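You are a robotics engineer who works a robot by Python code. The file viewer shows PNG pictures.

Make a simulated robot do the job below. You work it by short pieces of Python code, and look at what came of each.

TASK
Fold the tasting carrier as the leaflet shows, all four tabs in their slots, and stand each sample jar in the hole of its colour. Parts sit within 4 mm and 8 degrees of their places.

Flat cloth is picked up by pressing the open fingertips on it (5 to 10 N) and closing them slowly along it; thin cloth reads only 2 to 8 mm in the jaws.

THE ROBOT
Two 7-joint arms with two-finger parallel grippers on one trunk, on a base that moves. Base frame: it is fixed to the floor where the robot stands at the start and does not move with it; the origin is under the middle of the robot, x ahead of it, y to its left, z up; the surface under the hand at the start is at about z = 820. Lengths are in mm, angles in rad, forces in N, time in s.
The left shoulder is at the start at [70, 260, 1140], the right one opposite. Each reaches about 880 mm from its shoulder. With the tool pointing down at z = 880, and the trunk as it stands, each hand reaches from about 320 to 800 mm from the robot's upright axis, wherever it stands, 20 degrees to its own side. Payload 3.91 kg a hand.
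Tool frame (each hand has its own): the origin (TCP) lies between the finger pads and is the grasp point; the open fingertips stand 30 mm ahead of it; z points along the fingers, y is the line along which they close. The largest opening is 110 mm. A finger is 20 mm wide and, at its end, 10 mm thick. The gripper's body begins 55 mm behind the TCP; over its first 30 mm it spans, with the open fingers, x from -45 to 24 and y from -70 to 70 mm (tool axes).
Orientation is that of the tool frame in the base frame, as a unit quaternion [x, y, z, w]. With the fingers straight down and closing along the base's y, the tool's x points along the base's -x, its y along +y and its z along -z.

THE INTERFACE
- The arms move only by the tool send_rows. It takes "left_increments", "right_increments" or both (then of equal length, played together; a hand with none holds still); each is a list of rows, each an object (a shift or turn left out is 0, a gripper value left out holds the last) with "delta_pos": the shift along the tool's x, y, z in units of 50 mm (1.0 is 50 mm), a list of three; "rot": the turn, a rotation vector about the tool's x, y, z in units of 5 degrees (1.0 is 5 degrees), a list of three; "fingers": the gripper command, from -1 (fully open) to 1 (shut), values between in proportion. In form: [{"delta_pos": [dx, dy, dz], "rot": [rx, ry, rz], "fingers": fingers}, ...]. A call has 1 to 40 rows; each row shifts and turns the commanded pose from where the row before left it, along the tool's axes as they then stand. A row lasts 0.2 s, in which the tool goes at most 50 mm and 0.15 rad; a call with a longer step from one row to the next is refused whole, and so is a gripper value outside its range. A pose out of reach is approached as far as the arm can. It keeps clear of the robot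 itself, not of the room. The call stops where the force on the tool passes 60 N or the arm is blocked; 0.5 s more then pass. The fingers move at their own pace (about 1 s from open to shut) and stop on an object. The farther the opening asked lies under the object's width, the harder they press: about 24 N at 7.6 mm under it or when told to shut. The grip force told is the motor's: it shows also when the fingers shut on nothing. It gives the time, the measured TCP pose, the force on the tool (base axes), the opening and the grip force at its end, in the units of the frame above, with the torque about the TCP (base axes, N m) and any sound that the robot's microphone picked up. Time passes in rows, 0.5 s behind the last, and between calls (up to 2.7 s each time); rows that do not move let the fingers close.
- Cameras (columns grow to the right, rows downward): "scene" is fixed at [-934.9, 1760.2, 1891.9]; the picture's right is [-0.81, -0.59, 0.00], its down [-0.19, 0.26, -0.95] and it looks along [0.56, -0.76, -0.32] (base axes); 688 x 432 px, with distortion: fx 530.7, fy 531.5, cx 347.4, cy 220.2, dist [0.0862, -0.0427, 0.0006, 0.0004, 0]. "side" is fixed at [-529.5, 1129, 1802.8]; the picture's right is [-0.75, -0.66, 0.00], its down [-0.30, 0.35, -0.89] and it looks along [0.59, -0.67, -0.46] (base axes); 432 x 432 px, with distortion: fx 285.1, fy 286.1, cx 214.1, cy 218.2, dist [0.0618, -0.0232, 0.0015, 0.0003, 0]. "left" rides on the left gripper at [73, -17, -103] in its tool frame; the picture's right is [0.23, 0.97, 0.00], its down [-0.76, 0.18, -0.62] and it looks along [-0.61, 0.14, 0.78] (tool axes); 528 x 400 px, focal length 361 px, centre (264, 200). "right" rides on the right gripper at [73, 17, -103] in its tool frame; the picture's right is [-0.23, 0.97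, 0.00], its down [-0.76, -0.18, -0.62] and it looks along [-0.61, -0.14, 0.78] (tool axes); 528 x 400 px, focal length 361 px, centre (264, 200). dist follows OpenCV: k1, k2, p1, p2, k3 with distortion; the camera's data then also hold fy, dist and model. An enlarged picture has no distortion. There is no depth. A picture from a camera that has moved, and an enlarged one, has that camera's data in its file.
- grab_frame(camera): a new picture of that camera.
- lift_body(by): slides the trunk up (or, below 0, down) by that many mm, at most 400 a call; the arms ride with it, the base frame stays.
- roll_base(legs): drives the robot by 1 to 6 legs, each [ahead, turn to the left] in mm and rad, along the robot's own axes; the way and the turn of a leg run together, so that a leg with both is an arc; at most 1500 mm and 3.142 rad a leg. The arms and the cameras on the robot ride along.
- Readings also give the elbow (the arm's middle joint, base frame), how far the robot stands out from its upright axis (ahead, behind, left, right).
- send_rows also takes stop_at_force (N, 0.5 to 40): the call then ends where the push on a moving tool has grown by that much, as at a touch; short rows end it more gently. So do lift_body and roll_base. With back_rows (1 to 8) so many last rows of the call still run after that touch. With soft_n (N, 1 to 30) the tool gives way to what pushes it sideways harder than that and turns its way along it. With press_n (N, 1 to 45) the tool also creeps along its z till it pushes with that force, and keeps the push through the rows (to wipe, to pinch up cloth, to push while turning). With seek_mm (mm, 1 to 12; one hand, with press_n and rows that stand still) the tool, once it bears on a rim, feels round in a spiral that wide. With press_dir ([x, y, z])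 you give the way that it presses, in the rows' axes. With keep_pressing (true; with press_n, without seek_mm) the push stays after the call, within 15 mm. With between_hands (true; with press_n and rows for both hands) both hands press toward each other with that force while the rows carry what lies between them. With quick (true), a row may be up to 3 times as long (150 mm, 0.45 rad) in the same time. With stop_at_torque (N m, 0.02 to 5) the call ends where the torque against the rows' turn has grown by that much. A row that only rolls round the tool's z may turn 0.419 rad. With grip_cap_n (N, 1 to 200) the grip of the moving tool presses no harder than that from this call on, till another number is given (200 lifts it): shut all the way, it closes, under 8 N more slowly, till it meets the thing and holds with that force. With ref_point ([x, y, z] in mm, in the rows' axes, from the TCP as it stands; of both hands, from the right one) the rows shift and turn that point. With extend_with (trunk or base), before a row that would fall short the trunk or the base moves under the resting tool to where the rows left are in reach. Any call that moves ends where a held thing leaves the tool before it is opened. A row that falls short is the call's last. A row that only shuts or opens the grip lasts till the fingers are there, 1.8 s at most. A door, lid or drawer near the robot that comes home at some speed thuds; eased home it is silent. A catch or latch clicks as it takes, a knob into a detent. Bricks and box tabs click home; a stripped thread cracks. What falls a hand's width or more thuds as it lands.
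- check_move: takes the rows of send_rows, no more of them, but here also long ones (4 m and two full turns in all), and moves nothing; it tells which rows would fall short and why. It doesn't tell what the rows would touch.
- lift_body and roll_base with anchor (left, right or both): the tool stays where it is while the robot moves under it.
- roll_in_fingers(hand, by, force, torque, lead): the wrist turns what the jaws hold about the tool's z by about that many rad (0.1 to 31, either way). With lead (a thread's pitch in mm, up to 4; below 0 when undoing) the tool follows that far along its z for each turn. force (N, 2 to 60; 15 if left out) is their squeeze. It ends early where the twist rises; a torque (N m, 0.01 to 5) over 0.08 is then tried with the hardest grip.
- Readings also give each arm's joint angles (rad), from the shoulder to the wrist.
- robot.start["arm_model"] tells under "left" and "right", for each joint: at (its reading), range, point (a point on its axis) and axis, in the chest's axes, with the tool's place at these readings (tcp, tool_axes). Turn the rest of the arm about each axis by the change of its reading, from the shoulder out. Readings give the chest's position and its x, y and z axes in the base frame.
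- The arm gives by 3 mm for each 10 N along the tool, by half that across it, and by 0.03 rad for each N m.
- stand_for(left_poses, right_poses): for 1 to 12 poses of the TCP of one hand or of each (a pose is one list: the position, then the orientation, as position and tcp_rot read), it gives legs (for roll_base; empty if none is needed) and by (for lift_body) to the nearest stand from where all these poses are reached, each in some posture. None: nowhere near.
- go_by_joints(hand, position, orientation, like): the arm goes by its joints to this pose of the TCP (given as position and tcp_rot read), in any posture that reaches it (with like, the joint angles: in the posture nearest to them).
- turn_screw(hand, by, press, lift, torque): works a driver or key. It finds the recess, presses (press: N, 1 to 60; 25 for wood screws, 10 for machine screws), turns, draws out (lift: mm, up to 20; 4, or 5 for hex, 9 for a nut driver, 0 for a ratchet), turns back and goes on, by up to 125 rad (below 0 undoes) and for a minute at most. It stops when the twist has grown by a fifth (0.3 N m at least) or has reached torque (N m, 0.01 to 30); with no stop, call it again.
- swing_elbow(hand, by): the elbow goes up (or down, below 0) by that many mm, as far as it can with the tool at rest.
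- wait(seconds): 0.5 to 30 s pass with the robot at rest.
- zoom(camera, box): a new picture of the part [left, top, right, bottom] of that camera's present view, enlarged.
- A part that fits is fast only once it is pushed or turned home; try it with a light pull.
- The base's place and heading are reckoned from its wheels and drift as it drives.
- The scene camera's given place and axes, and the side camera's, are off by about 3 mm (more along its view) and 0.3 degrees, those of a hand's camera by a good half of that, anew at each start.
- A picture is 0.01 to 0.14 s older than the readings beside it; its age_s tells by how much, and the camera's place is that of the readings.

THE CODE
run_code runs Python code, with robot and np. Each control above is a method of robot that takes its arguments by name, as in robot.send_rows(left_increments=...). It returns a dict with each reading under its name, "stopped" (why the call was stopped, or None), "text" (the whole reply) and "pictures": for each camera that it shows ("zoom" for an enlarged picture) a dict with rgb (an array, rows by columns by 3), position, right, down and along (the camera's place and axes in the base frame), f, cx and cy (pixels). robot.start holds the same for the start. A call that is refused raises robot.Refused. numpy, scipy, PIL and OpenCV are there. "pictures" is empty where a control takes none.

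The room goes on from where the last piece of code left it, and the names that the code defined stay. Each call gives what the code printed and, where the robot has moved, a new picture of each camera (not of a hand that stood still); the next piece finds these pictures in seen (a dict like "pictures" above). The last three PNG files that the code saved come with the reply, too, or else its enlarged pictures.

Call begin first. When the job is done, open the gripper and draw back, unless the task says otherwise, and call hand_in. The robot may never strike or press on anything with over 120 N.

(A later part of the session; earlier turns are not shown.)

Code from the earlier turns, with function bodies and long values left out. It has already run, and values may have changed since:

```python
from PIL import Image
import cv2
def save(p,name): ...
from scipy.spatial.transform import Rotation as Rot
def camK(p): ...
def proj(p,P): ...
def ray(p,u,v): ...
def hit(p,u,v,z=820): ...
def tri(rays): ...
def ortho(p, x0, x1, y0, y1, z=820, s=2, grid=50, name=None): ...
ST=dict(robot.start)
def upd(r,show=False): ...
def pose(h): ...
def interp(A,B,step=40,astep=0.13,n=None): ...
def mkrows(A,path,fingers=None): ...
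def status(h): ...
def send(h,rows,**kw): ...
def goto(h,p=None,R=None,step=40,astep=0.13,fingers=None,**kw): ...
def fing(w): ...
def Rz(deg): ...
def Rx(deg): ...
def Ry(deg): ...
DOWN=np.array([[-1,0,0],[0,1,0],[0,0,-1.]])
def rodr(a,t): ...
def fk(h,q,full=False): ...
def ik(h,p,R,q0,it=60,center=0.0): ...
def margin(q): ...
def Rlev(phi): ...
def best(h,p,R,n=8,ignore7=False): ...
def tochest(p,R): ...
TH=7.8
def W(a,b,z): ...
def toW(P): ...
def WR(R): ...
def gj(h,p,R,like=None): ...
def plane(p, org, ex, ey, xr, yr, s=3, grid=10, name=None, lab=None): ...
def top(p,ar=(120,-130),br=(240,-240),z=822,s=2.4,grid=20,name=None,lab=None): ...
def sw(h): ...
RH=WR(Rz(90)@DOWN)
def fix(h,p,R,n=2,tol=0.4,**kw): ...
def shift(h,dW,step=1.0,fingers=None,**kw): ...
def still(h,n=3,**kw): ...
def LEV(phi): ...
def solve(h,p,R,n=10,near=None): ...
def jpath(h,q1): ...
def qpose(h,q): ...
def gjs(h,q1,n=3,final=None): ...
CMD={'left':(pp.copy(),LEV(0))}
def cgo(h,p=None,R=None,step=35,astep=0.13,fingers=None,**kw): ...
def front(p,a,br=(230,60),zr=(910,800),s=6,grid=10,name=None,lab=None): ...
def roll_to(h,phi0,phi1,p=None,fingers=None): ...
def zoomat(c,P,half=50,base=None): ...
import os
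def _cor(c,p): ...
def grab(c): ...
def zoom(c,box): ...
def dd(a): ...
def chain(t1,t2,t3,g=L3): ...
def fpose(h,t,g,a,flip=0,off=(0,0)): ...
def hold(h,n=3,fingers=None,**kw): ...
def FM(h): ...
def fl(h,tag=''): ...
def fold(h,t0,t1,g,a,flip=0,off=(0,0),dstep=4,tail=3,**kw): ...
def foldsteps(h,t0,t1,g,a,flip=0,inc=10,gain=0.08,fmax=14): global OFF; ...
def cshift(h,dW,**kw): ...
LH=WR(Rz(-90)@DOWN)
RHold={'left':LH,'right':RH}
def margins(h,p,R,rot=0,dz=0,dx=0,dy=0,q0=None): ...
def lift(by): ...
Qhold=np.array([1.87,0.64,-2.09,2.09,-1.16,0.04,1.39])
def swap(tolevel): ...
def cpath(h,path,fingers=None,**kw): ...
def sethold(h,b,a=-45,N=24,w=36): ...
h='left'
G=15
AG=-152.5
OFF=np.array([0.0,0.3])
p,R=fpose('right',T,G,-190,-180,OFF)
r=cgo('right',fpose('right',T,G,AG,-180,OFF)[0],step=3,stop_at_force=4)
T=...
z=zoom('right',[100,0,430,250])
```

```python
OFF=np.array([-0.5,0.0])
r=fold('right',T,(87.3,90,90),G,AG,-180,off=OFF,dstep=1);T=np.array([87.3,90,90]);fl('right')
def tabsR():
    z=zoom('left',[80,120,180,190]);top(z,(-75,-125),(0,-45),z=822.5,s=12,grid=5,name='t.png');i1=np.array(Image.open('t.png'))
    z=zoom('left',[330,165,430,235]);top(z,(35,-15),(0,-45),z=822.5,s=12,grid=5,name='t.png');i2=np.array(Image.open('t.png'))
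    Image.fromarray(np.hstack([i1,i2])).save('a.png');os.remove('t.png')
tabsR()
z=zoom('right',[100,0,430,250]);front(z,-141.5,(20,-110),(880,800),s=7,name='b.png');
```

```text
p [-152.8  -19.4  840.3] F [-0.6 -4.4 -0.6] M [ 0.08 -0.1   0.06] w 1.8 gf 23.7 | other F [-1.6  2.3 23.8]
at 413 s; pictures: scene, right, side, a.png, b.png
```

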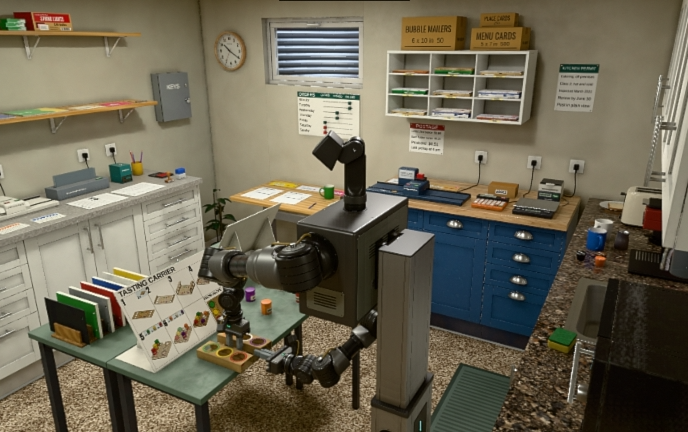

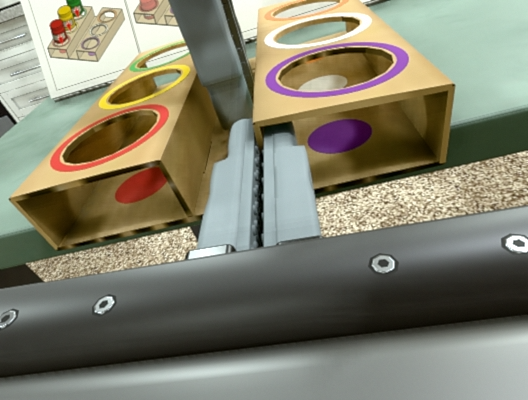

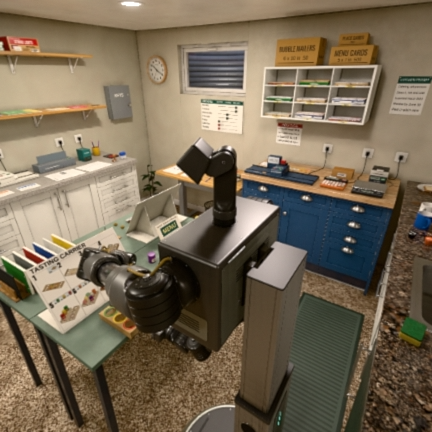

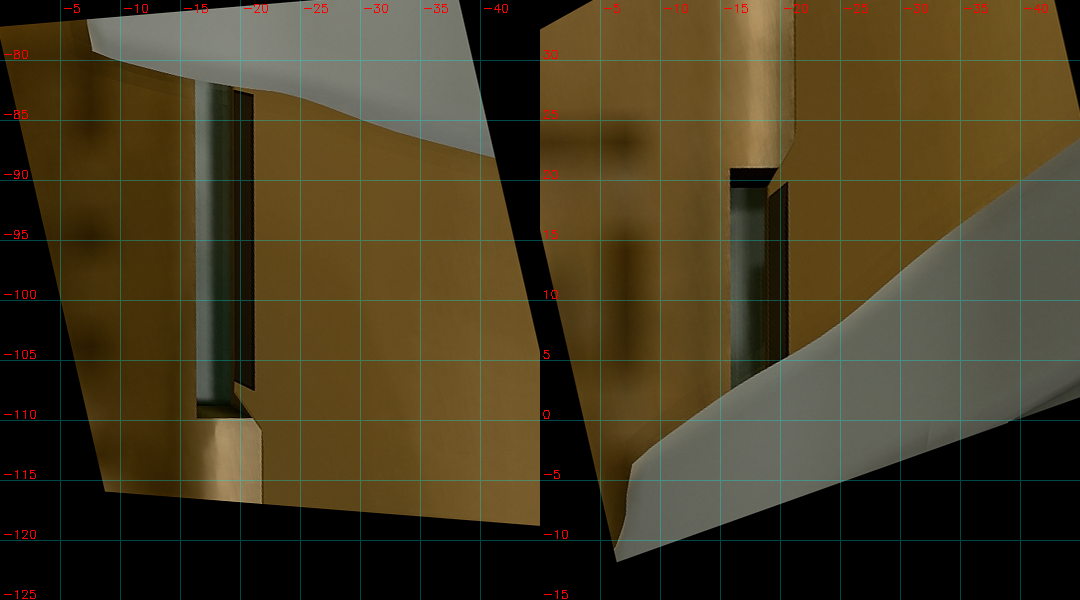

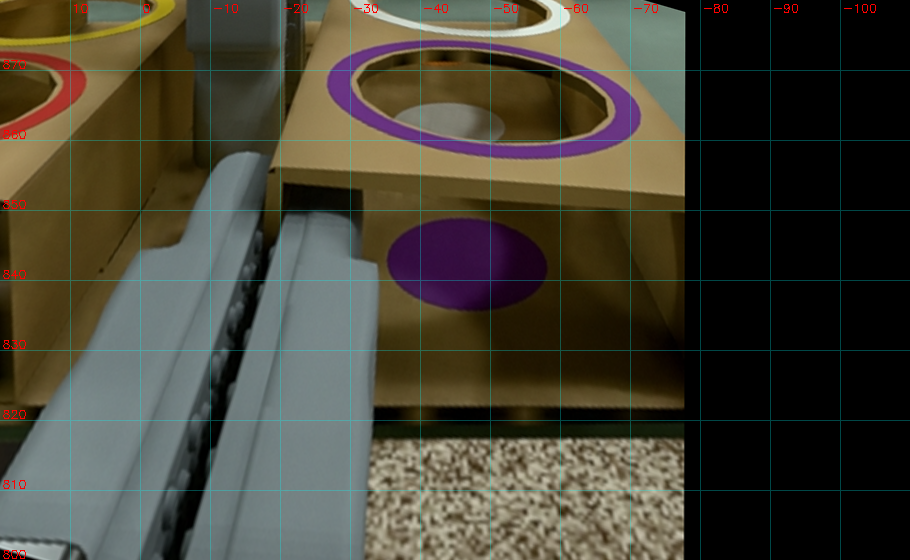

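```python
OFF=np.array([-0.7,0.0])
for k in range(9):
    T1=T+np.array([0.8,0,0]);r=fold('right',T,T1,G,AG,-180,off=OFF,dstep=0.4);T=T1;fl('right',T)
    if FM('right')[0][2]>4.5 or r['stopped']:break
tabsR()
z=zoom('right',[100,0,430,250]);front(z,-141.5,(20,-110),(880,800),s=7,name='b.png');
```

```text
[88.1 90.  90. ] p [-152.9  -19.7  839. ] F [-0.6 -4.8  0.1] M [ 0.07 -0.23 -0.01] w 1.8 gf 23.8 | other F [-1.2  3.1 23.4]
[88.9 90.  90. ] p [-152.7  -20.1  837.3] F [-0.6 -3.4  0.3] M [ 0.04 -0.23 -0.02] w 1.8 gf 23.7 | other F [-1.7  1.6 23. ]
[89.7 90.  90. ] p [-153.1  -18.3  837.9] F [-0.5 -3.2  0.3] M [ 0.09 -0.24 -0.02] w 1.8 gf 24.1 | other F [-1.7  2.2 22.4]
  > heard: click, click
[90.5 90.  90. ] p [-152.8  -18.8  836.9] F [-1.4 -4.1 -0.1] M [0.15 0.04 0.  ] w 1.8 gf 24.7 | other F [-2.   2.2 23.1]
[91.3 90.  90. ] p [-151.9  -19.7  835.1] F [ 1.3 -2.8  1.2] M [ 0.05  0.28 -0.01] w 1.8 gf 24.3 | other F [-1.8  2.3 22.8]
[92.1 90.  90. ] p [-151.9  -19.7  835. ] F [-0.4 -3.4 -0.1] M [ 0.18 -0.43  0.01] w 1.8 gf 24.7 | other F [-0.6  2.9 21.9]
[92.9 90.  90. ] p [-151.9  -19.6  835. ] F [ 1.8 -3.   3.1] M [ 0.31 -0.    0.02] w 2.2 gf 24.6 | other F [-1.2  2.  22.7]
[93.7 90.  90. ] p [-151.9  -19.5  835. ] F [ 2.3 -6.   7.2] M [0.4  0.16 0.01] w 2.2 gf 23.6 | other F [-1.1  2.1 23. ]
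at 422 s; pictures: scene, right, side, a.png, b.png
```

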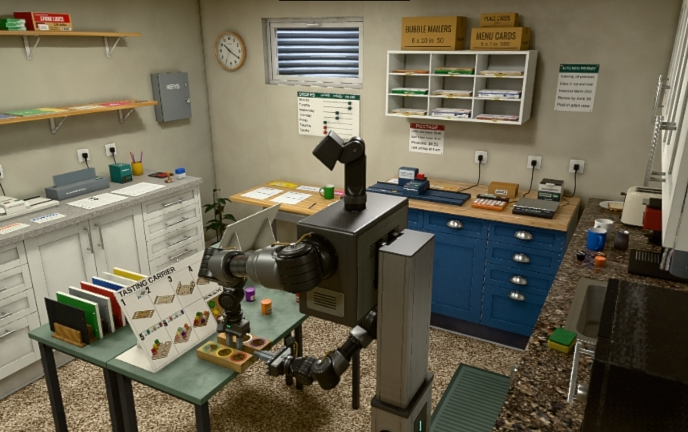

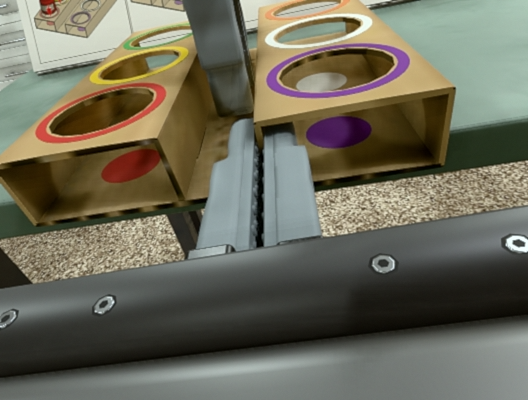

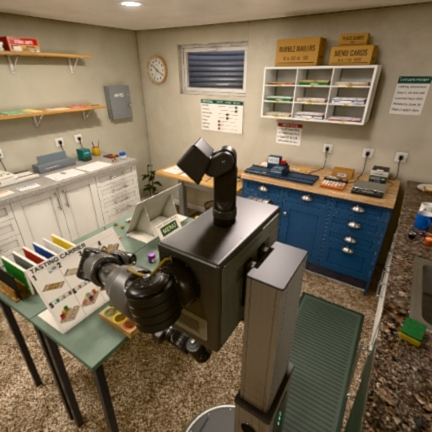

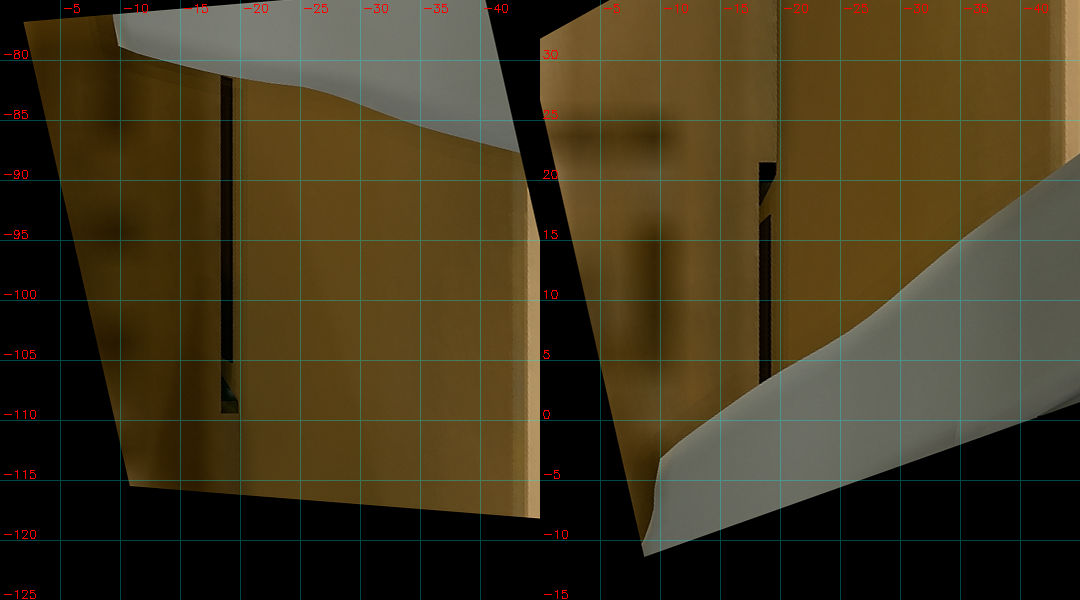

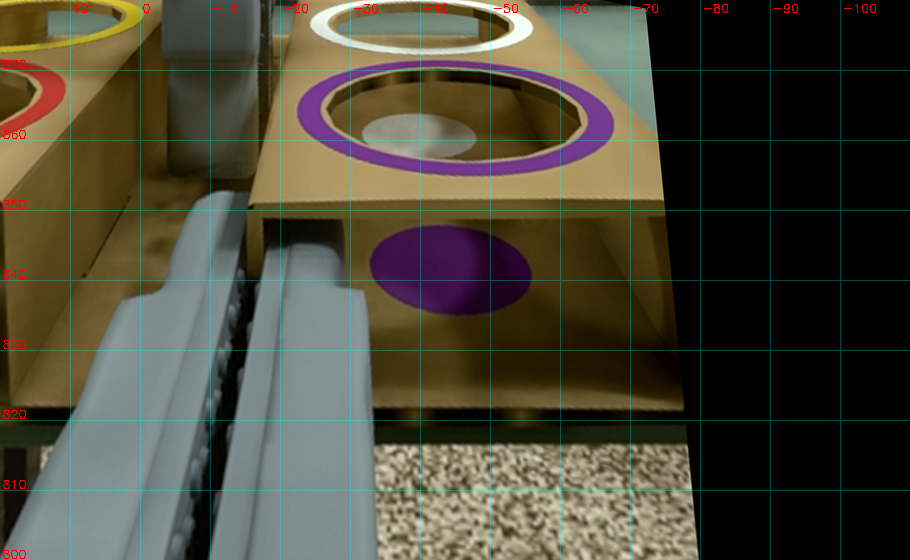

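```python
r=fold('right',T,(91.5,90,89),G,AG,-180,off=np.array([-0.2,0]),dstep=0.6);fl('right')
r=hold('right',4,fing(12));print([l for l in r['text'].split('\n') if 'heard' in l]);fl('right')
cshift('right',[-40,0,0],step=5);cgo('right',W(-200,-40,836),LEV(98),fingers=fing(110));hold('right',4);sw('right')
z=zoom('right',[40,0,480,250]);front(z,-141.5,(95,-100),(880,800),s=5,name='b.png');tabsR()
```

```text
p [-152.   -19.6  835. ] F [1.1 0.4 2.2] M [-0.14 -0.09  0.  ] w 1.9 gf 24.0 | other F [-1.6 -0.2 24.5]
[]
 p [-154.1  -18.7  834.9] F [-0.4 -0.6 -0.2] M [0.   0.   0.03] w 12.4 gf 0.1 | other F [-1.8  0.2 24.6]
right W [-200.76  -40.53  836.6 ] x [ 0.   -0.14  0.99] z [ 1. -0. -0.] F [-0.41 -0.75 -0.2 ] M [ 0.02 -0.01  0.  ] w 110.0 gf 0.1 q [-0.14 -0.04 -1.1   1.21  1.17  0.29 -2.7 ]
at 430 s; pictures: scene, right, side, b.png, a.png
```

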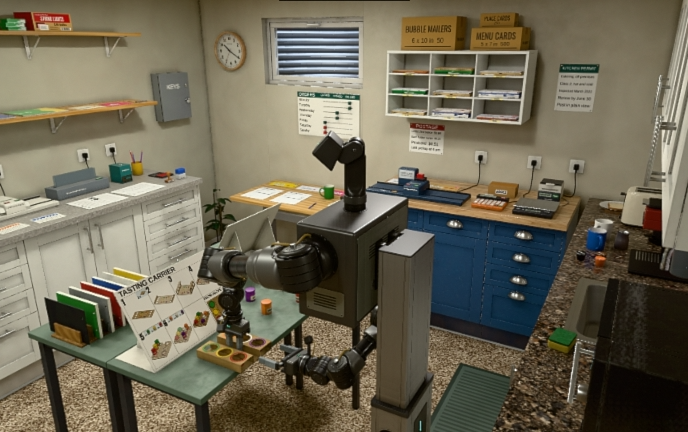

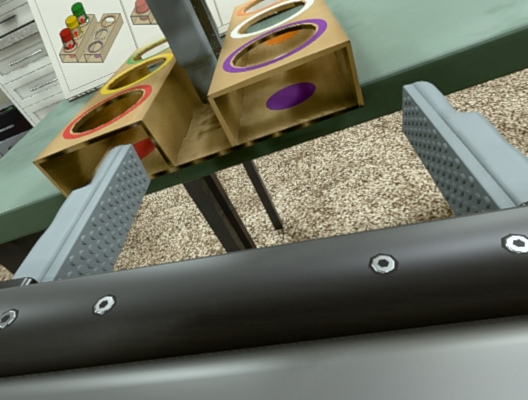

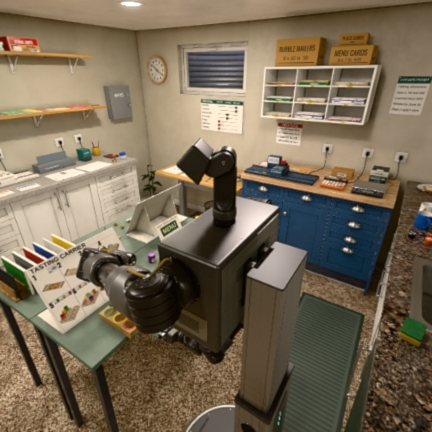

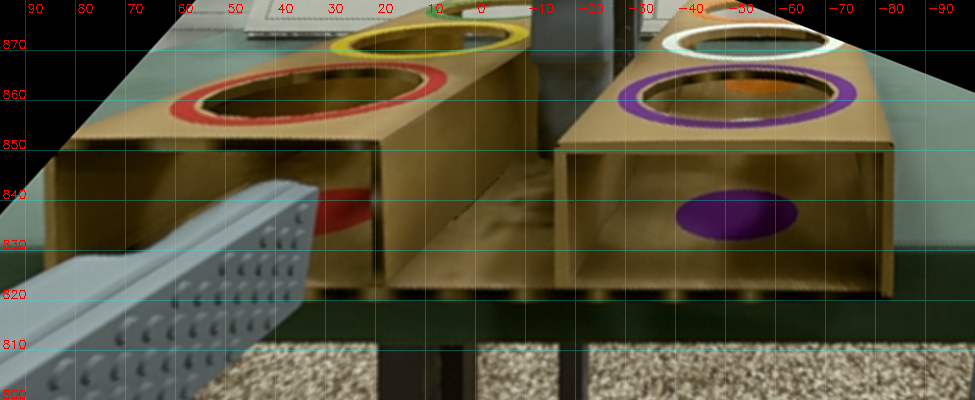

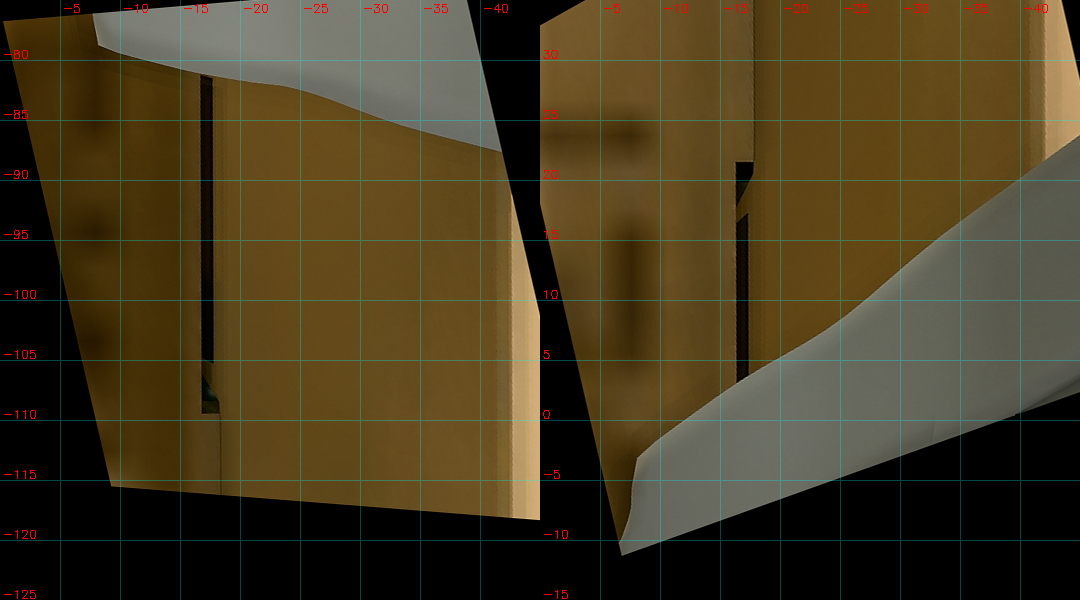

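```python
cshift('left',[0,0,14],step=3);CMD['left']=(pose('left')[0],LH)
cshift('left',[0,0,50],step=8);cgo('left',W(-50,10,1000));cgo('left',W(-70,200,1050));sw('left')
roll_to('right',98,270,fingers=fing(92));cgo('right',W(-185,0,851),step=15);sw('right')
r=cgo('right',W(-132,0,851),step=2.5,stop_at_force=5);sw('right')
```

```text
left W [ -70.96  199.68 1047.2 ] x [0. 1. 0.] z [ 0.  0. -1.] F [1.13 0.86 0.  ] M [ 0.01  0.01 -0.02] w 29.8 gf 0.1 q [ 1.75  0.46 -2.01  1.84 -1.19  0.06  1.36]
right W [-183.52   -0.19  850.6 ] x [ 0.  0. -1.] z [1. 0. 0.] F [0.56 0.43 0.  ] M [ 0.02 -0.02  0.  ] w 92.1 gf 0.0 q [-0.09 -0.12 -1.13  1.15  1.19  0.26  0.27]
right W [-131.33    0.63  850.8 ] x [ 0.  0. -1.] z [ 1. -0.  0.] F [-0.52 -0.84 -0.1 ] M [ 0.01 -0.   -0.01] w 92.1 gf 0.0 q [ 0.09 -0.12 -1.29  0.99  1.3   0.07  0.43]
at 446 s; pictures: scene, right, left, side
```

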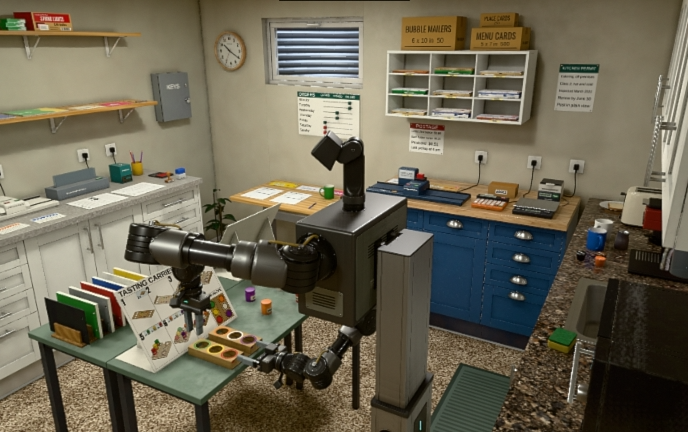

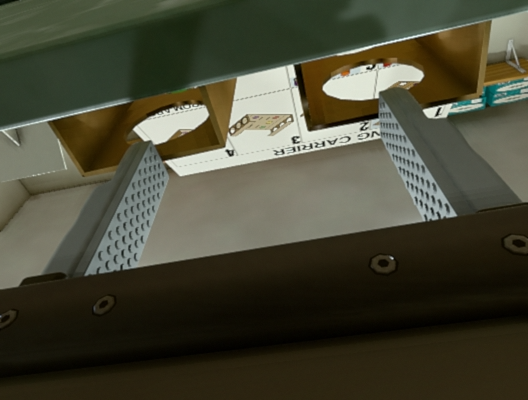

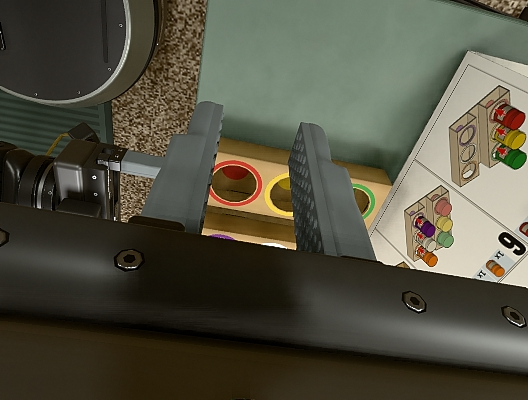

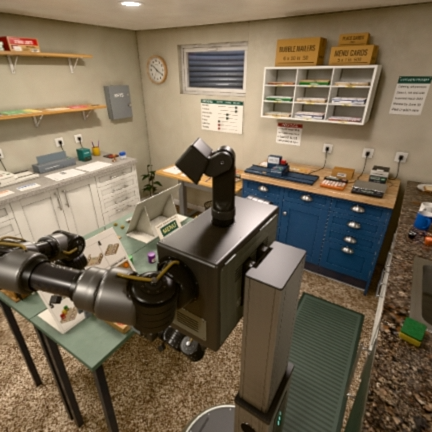

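```python
cgo('right',W(-200,0,851),step=10);cgo('right',W(-200,-260,920),LEV(200),fingers=fing(110));cgo('right',W(-170,-300,1050),LEV(180));sw('right')
cgo('left',W(-120,300,1100))
P=(W(-120,-260,1070),RH)
if gjs('right',Qhold,6,P): CMD['right']=P
sw('right')
zs=zoom('scene',[215,225,365,335]);save(zs,'a.png')
```

```text
right W [-166.93 -299.82 1049.3 ] x [-0. -1.  0.] z [ 1.   -0.   -0.01] F [-0.47  0.97  0.1 ] M [ 0.02 -0.    0.  ] w 110.0 gf 0.1 q [-0.14  0.8  -1.03  2.33  1.18 -0.23 -1.47]
right W [-120.26 -259.68 1069.7 ] x [ 0.   -1.   -0.01] z [ 0.    0.01 -1.  ] F [0.92 0.08 0.  ] M [ 0.    0.01 -0.01] w 110.0 gf 0.1 q [ 1.84  0.65 -2.05  2.1  -1.19  0.03  1.4 ]
at 462 s; pictures: scene, right, left, side, a.png
```

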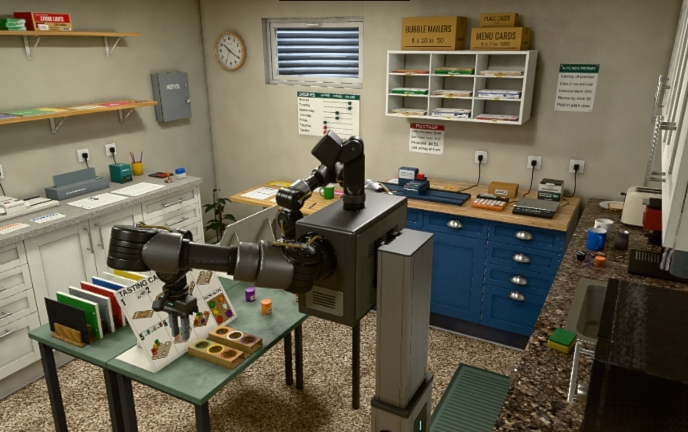

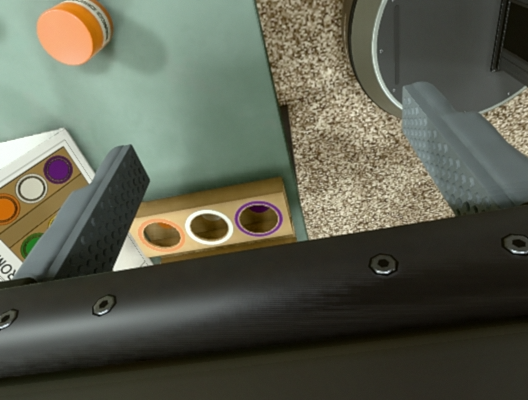

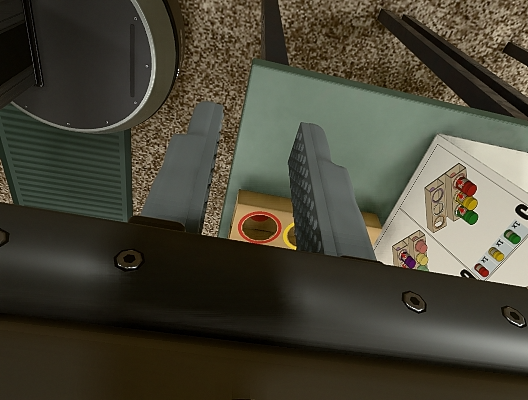

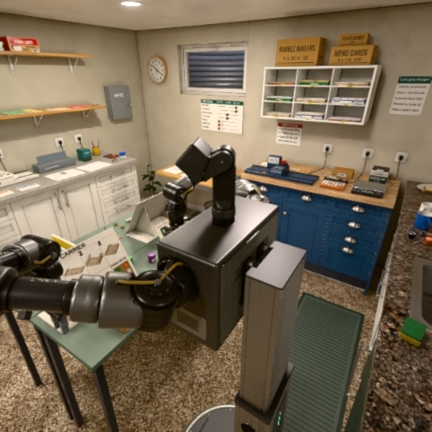

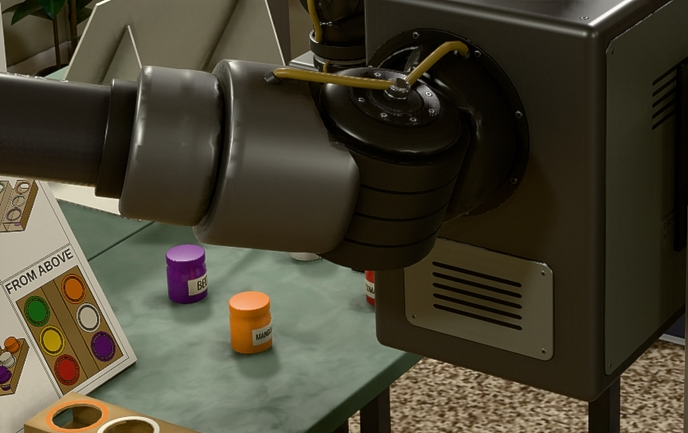

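```python
cgo('right',W(-60,-360,1120),WR(Rz(25)@Ry(-8)@DOWN));sw('right')
J1=grab('right');top(J1,(450,-150),(0,-600),z=820,s=1.4,grid=50,name='a.png')
save(zoomat('right',W(265,-240,850),70,J1),'b.png')
```

```text
right W [ -59.77 -359.72 1119.4 ] x [-0.9  -0.42 -0.14] z [ 0.13  0.06 -0.99] F [-0.52 -0.13 -0.4 ] M [ 0.01 -0.02 -0.02] w 110.0 gf 0.0 q [ 1.94  0.9  -2.02  1.92 -1.23  0.09  2.14]
at 464 s; pictures: scene, right, side, a.png, b.png
```

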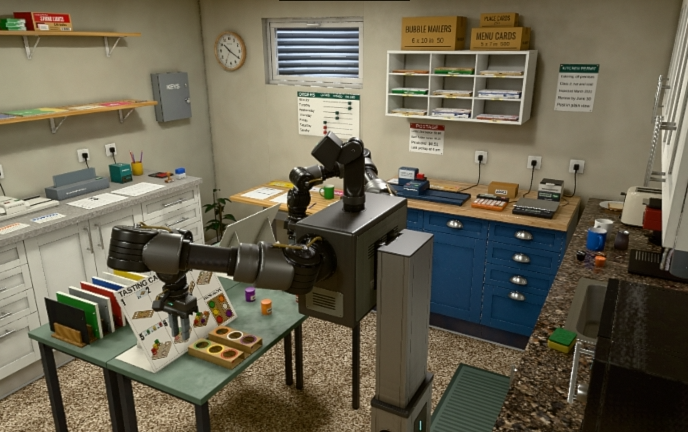

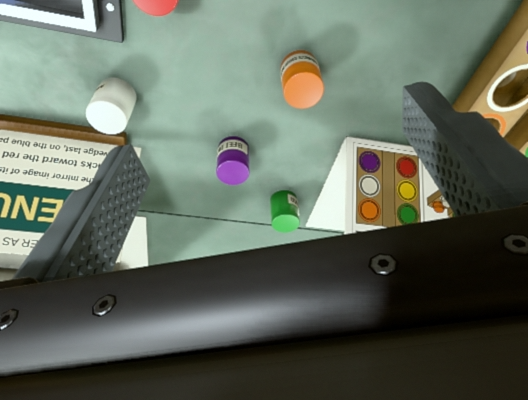

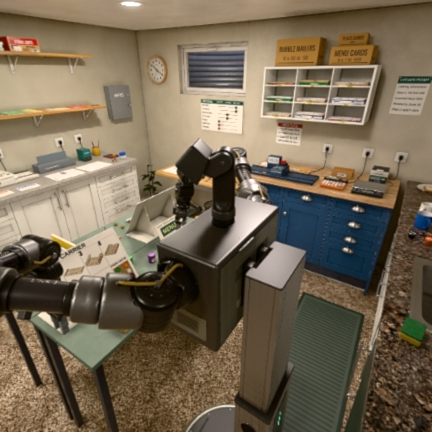

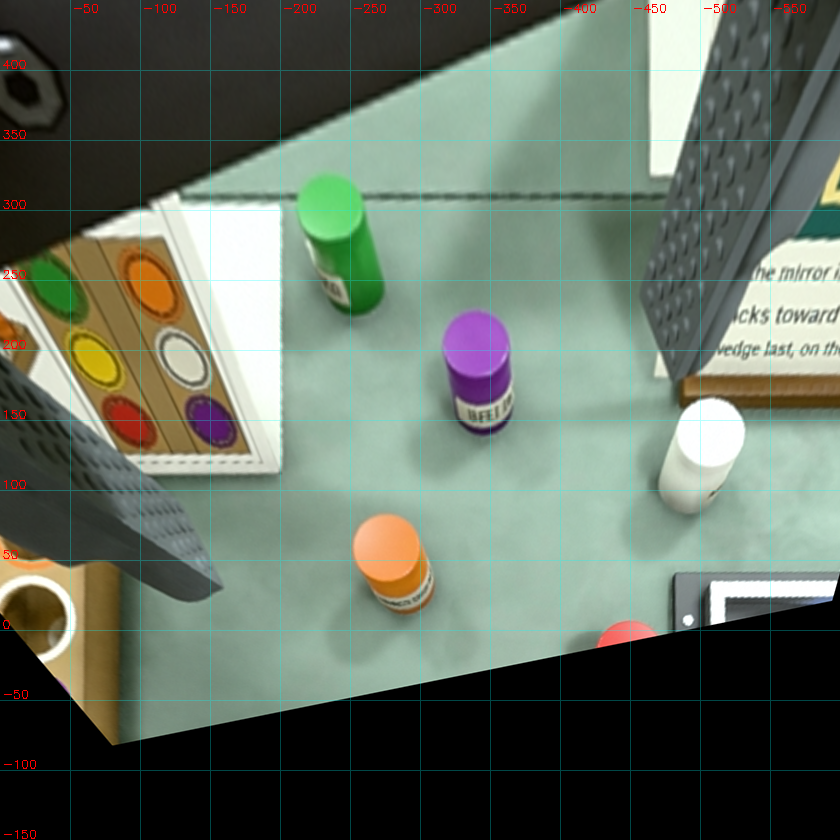

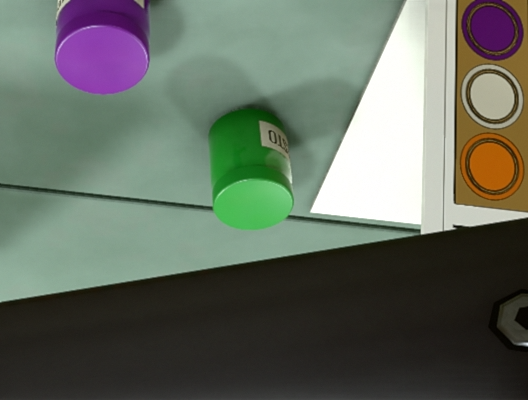

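```python
def hitplane(p,u,v,P0,n):
    o,d=ray(p,u,v);return o+d*((P0-o)@n)/(d@n)
z=robot.zoom(camera='scene',box=[105,245,245,380])['pictures']['zoom']
zl=zoom('scene',[105,245,245,380]);save(zl,'a.png')
nb=Rz(TH)[:,1]
for u,v,b in[(432,18,-198),(541,230,-198),(148,151,222),(280,405,222)]:
    print(toW(hitplane(zl,u,v,W(0,b,0),nb)))
RG=WR(Rx(15)@Rz(90)@DOWN);print(RG[:,2]@Rz(TH))
R45=WR(Rz(45)@DOWN)
for dx in(150,190):
 for dz in(-40,-100):
  out=[]
  for p,R in[(W(247,-252,885),RG),(W(247,-252,990),RG),(W(60,51,885),RG),(W(60,51,980),RG),(W(-64,51,885),R45),(W(-64,51,990),R45),(W(-64,-51,990),R45),(W(103,-495,885),R45),(W(-36,-445,990),R45),(W(160,-345,885),R45)]:
    out.append(margins('right',p,R,0,dz,dx,q0=Qhold)[0])
  print(dx,dz,[float(x) if x else None for x in out])
```

```text
[ 253.04 -198.   1089.02]
[ 102.54 -198.    833.1 ]
[ 252.34  222.   1090.1 ]
[102.96 222.   831.54]
[ 0.    0.26 -0.97]
150 -40 [0.34, 0.43, 0.4, 0.42, 0.2, 0.19, 0.18, 0.4, 0.25, 0.4]
150 -100 [0.44, 0.4, 0.41, 0.42, 0.2, 0.14, 0.13, 0.34, 0.19, 0.37]
190 -40 [0.51, 0.45, 0.42, 0.43, 0.18, 0.07, 0.03, 0.4, 0.22, 0.41]
190 -100 [0.48, 0.43, 0.42, 0.43, 0.12, 0.01, None, 0.34, 0.15, 0.37]
at 464 s; pictures: a.png
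```

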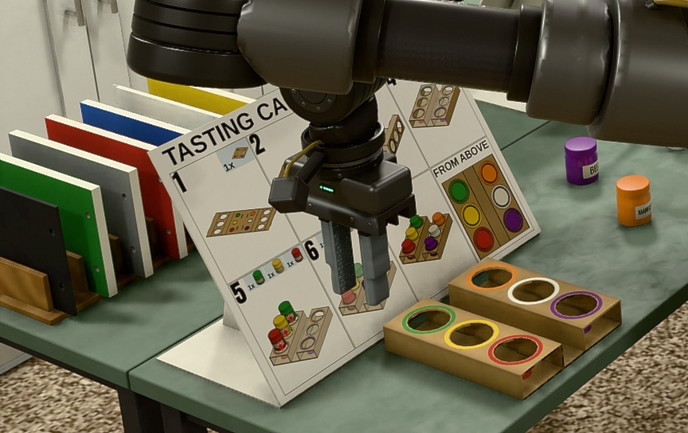

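```python
cgo('left',W(-190,370,1210));sw('left')
cgo('right',W(-120,-360,1120),RH);sw('right')
def resync():
    for h in('left','right'): CMD[h]=pose(h)
r=upd(robot.roll_base(legs=[[140,0]]));r=upd(robot.lift_body(by=-50));resync();print(ST['robot x, y, heading'],ST['chest position'],toW(ST['chest position']))
cgo('right',W(150,-380,1010),RG);sw('right')
J2=zoomat('right',W(247,-252,850),60);save(J2,'a.png')
```

```text
left W [-191.68  369.13 1210.6 ] x [0. 1. 0.] z [ 0.  0. -1.] F [-0.01 -0.1  -0.2 ] M [-0.01  0.01  0.  ] w 29.8 gf 0.1 q [ 2.4   0.98 -2.19  2.33 -1.35  0.38  1.24]
right W [-119.51 -360.31 1120.3 ] x [-0. -1.  0.] z [ 0.01 -0.   -1.  ] F [-0.18  0.13 -0.5 ] M [-0.02  0.02 -0.01] w 110.0 gf 0.1 q [ 2.02  0.9  -2.1   2.08 -1.29  0.15  1.14]
[-7.8, 609.4, 0.147] [-6.4, 607.5, 1301.3] [-435.62   -1.39 1301.3 ]
right W [ 152.96 -379.87 1011.3 ] x [-0.   -0.97 -0.26] z [-0.01  0.26 -0.97] F [-0.26  0.34 -0.7 ] M [ 0.01 -0.03  0.02] w 110.0 gf 0.0 q [ 1.76  0.78 -2.09  1.36 -1.07  0.42  0.64]
at 474 s; pictures: scene, right, left, side, a.png
```

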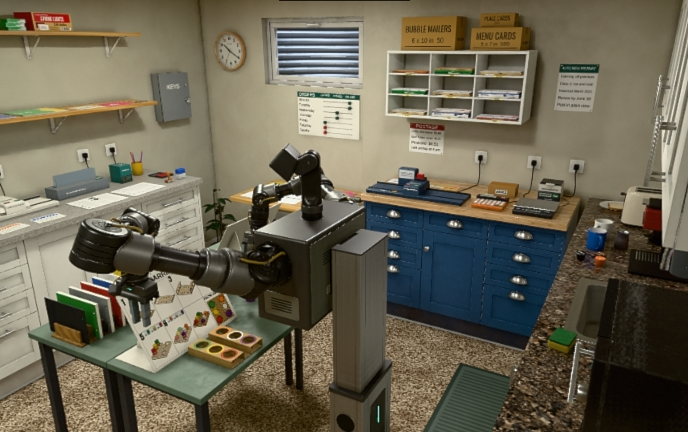

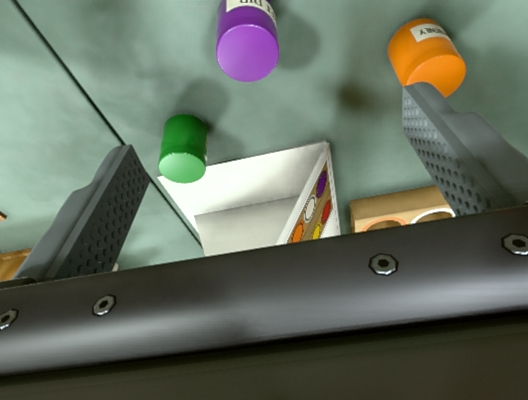

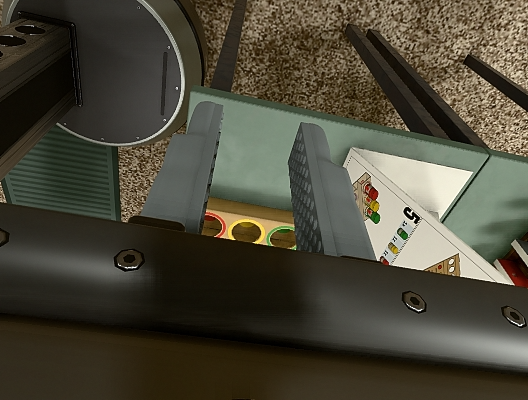

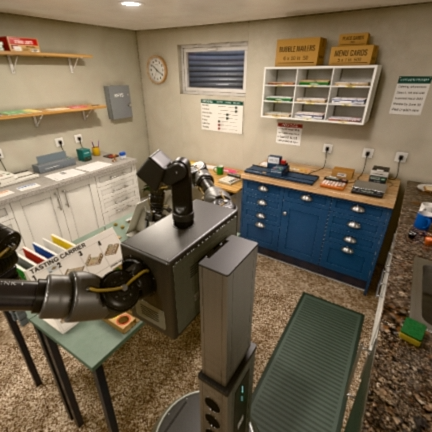

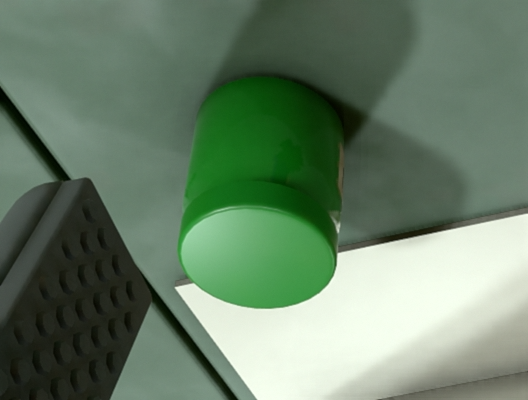

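```python
from scipy.optimize import least_squares
from scipy.ndimage import map_coordinates,gaussian_filter
from scipy.spatial import ConvexHull
ZT=819.5
def circ(a,b,z,r,n=72):
    t=np.arange(n)*2*np.pi/n;return np.array([W(a+r*np.cos(x),b+r*np.sin(x),z) for x in t])
def jarpts(a,b,H,r,z0=None,rl=None):
    z0=ZT if z0 is None else z0;rl=r-0.7 if rl is None else rl
    return np.vstack([circ(a,b,z0+1,r),circ(a,b,z0+H-14,r),circ(a,b,z0+H-0.5,rl)])
def edgefit(views,model,x0,free,rngs=(14,7,4),hull=True,sel=None):
    x=np.array(x0,float);free=list(free)
    ims=[gaussian_filter(v['rgb'].astype(float),(1,1,0)) for v in views]
    for rg in rngs:
        obs=[]
        for v,im in zip(views,ims):
            uv=proj(v,model(x));
            idx=ConvexHull(uv).vertices if hull else np.arange(len(uv))
            q=uv[idx];tn=np.roll(q,-1,0)-np.roll(q,1,0);ln=np.linalg.norm(tn,axis=1);nr=np.c_[tn[:,1],-tn[:,0]]/ln[:,None]
            s=np.arange(-rg,rg+.01,0.5);S=q[:,None,:]+nr[:,None,:]*s[None,:,None]
            val=np.stack([map_coordinates(im[...,c],[S[...,1],S[...,0]],order=1,mode='nearest') for c in range(3)],-1)
            g=np.linalg.norm(np.gradient(val,axis=1),axis=2);k=g.argmax(1);gm=g.max(1)
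            ok=(ln<np.median(ln)*3)&(gm>1.5)&(q[:,0]>3)&(q[:,1]>3)&(q[:,0]<im.shape[1]-3)&(q[:,1]<im.shape[0]-3)
            if sel is not None: ok&=sel(idx)
            obs.append((v,idx[ok],(q+nr*s[k][:,None])[ok],nr[ok]))
        def res(y):
            xx=x.copy();xx[free]=y;P=model(xx)
            return np.concatenate([((proj(v,P[i])-e)*n).sum(1) for v,i,e,n in obs])
        o=least_squares(res,x[free],loss='cauchy',f_scale=1.0);x[free]=o.x
    return x,np.median(np.abs(o.fun)),len(o.fun)
def overlay(v,P,name=None,col=(255,0,255)):
    im=np.ascontiguousarray(v['rgb']).astype(np.uint8).copy()
    for u in proj(v,P):
        if np.abs(u).max()<5000: cv2.circle(im,(int(round(u[0])),int(round(u[1]))),1,col,-1)
    if name:Image.fromarray(im).save(name)
    return im
X,e=tri([ray(J1,286,223),ray(J2,258,257)]);print(toW(X),e)
w=toW(X)
JM=lambda x:jarpts(*x)
x,e,n=edgefit([J2],JM,[w[0],w[1],w[2]-ZT,21],[0,1,2,3]);print(x,e,n);overlay(J2,JM(x),'a.png')
cgo('right',W(x[0],-300,985),step=25);sw('right')
J3=zoomat('right',W(x[0],x[1],850),60)
x3,e,n=edgefit([J3],JM,x,[0,1,2,3]);print(x3,e,n);overlay(J3,JM(x3),'b.png')
print(edgefit([J2,J3],JM,x,[0,1,2,3]))
```

```text
[ 247.64 -251.39  868.23] [np.float64(1.071969670761112), np.float64(1.0719696707609723)]
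[ 246.92 -252.99   53.49   20.7 ] 0.4890008405777244 69
right W [ 247.3  -301.25  983.2 ] x [-0.01 -0.97 -0.26] z [-0.    0.26 -0.97] F [ 0.41  0.04 -0.8 ] M [ 0.02 -0.01  0.  ] w 110.0 gf 0.2 q [ 1.64  0.36 -2.21  0.77 -1.    0.7   0.6 ]
[ 247.73 -252.23   51.59   21.2 ] 0.4858170457007859 72
(array([ 247.66, -252.34,   52.21,   21.07]), np.float64(0.9545901383861036), 141)
at 476 s; pictures: scene, right, side, a.png, b.png
```

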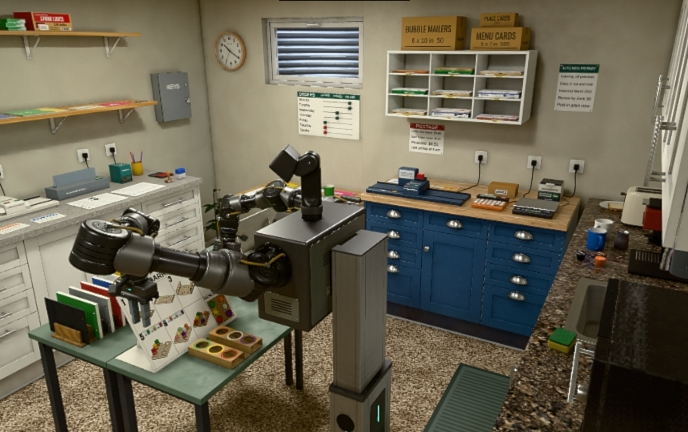

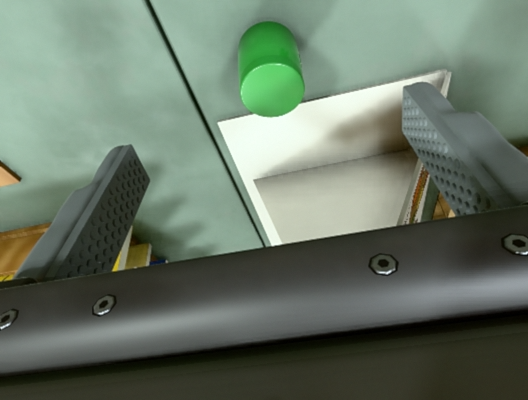

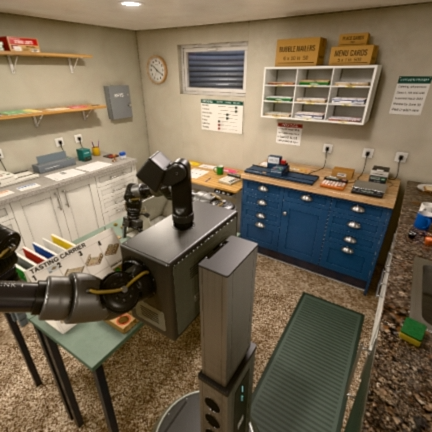

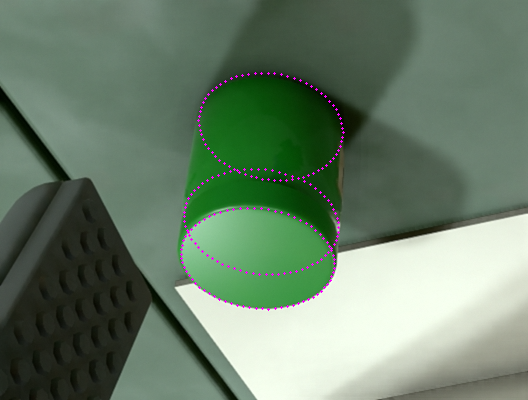

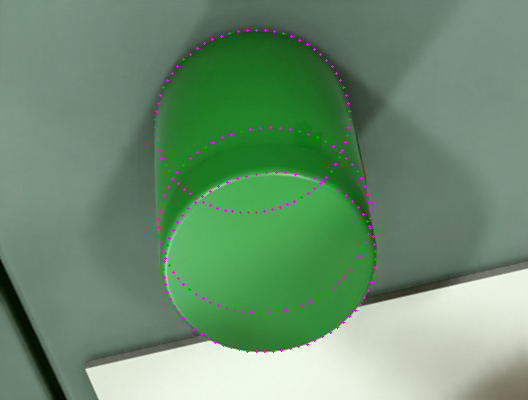

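```python
HJ=51.8;RJ=21.15
def settle(h,p,R,k=0.7):
    # correct the commanded pose by the reading
    cgo(h,p,R,step=12);hold(h,1)
    m=pose(h);CMD[h]=(CMD[h][0]+k*(m[0]-CMD[h][0]),CMD[h][1]@Rot.from_rotvec(k*Rot.from_matrix(CMD[h][1].T@m[1]).as_rotvec()).as_matrix())
    cgo(h,p,R,step=12)
tip=W(247.6,-250.6,ZT+HJ-17);pg=tip-30*RG[:,2]
cgo('right',pg-45*RG[:,2],RG,step=15,fingers=fing(66));settle('right',pg-32*RG[:,2],RG);sw('right')
r=cgo('right',pg,step=3,stop_at_force=4);sw('right')
save(zoom('right',[130,20,400,230]),'a.png')
```

```text
right W [ 248.07 -266.94  913.3 ] x [ 0.01 -0.97 -0.26] z [ 0.    0.26 -0.97] F [0.15 0.38 0.  ] M [ 0.01  0.03 -0.01] w 65.7 gf 0.1 q [ 1.5   0.28 -2.18  0.68 -0.91  0.64  0.62]
right W [ 247.07 -258.02  883.5 ] x [ 0.01 -0.97 -0.26] z [ 0.    0.26 -0.97] F [ 0.89 -0.12 -0.2 ] M [-0.02  0.01  0.  ] w 65.7 gf 0.0 q [ 1.43  0.23 -2.21  0.59 -0.87  0.67  0.63]
at 482 s; pictures: scene, right, side, a.png
```

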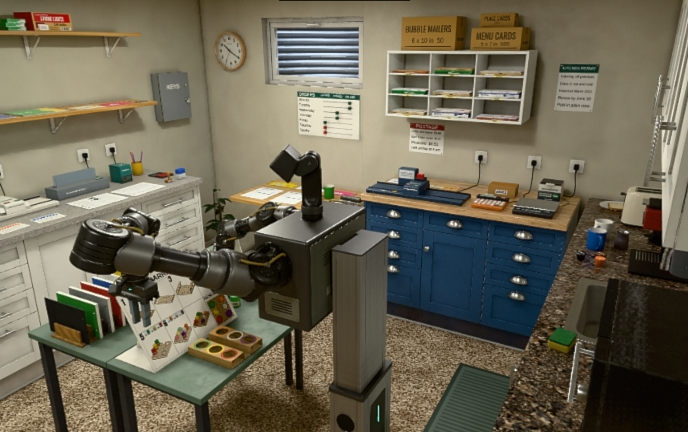

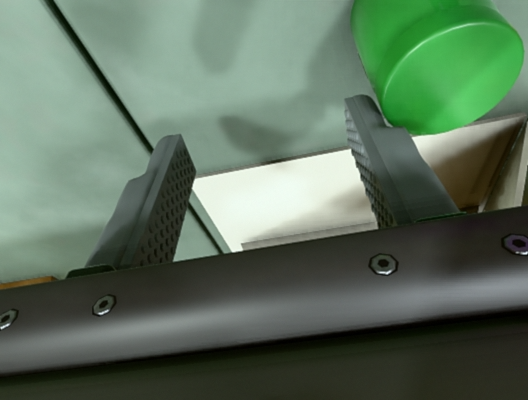

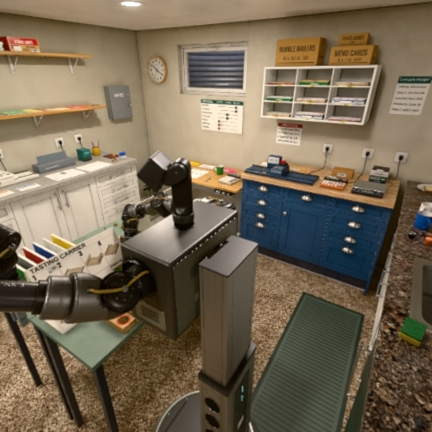

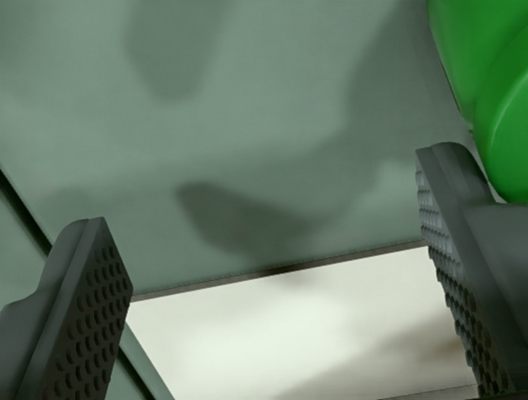

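```python
F=grab('right');print(ST['text'])
top(F,(330,150),(-180,-330),z=ZT,s=4,grid=10,lab=20,name='a.png')
top(J3,(330,150),(-180,-330),z=ZT,s=4,grid=10,lab=20,name='b.png')
save(zoom('scene',[205,270,275,320]),'c.png')
```

```text
clock: 481.6
left_position: [320.3, 1029.0, 1158.8]
left_tcp_rot: [0.656, 0.754, 0.0, 0.0]
left_wrist_force: [0.5, 0.1, 0.2]
left_moment: [0.03, -0.05, -0.02]
left_grip_width: 29.8
left_grasp_force: 0.1
left_joint angles: [2.4, 0.981, -2.185, 2.327, -1.353, 0.382, 1.243]
left_elbow: [149.3, 1194.2, 1456.2]
right_position: [704.8, 445.9, 883.5]
right_tcp_rot: [0.749, -0.65, -0.097, -0.087]
right_wrist_force: [0.9, 0.0, -0.2]
right_moment: [-0.02, 0.01, 0.0]
right_grip_width: 65.7
right_grasp_force: 0.0
right_joint angles: [1.429, 0.229, -2.211, 0.586, -0.866, 0.672, 0.627]
right_elbow: [472.1, 353.7, 1228.1]
right joints allow a turn about the tool's z of: [2.618, -4.014]
trunk travel left (down, up): [-808.0, 132.0]
robot x, y, heading: [-7.8, 609.4, 0.147]
stands out: [736.0, 284.0, 637.0, 399.0]
chest position: [-6.4, 606.9, 1298.3]
chest axes: [[0.9895, 0.1447, -0.0002], [-0.1447, 0.9895, -0.0001], [0.0002, 0.0001, 1.0]]
at 482 s; pictures: a.png, b.png, c.png
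```

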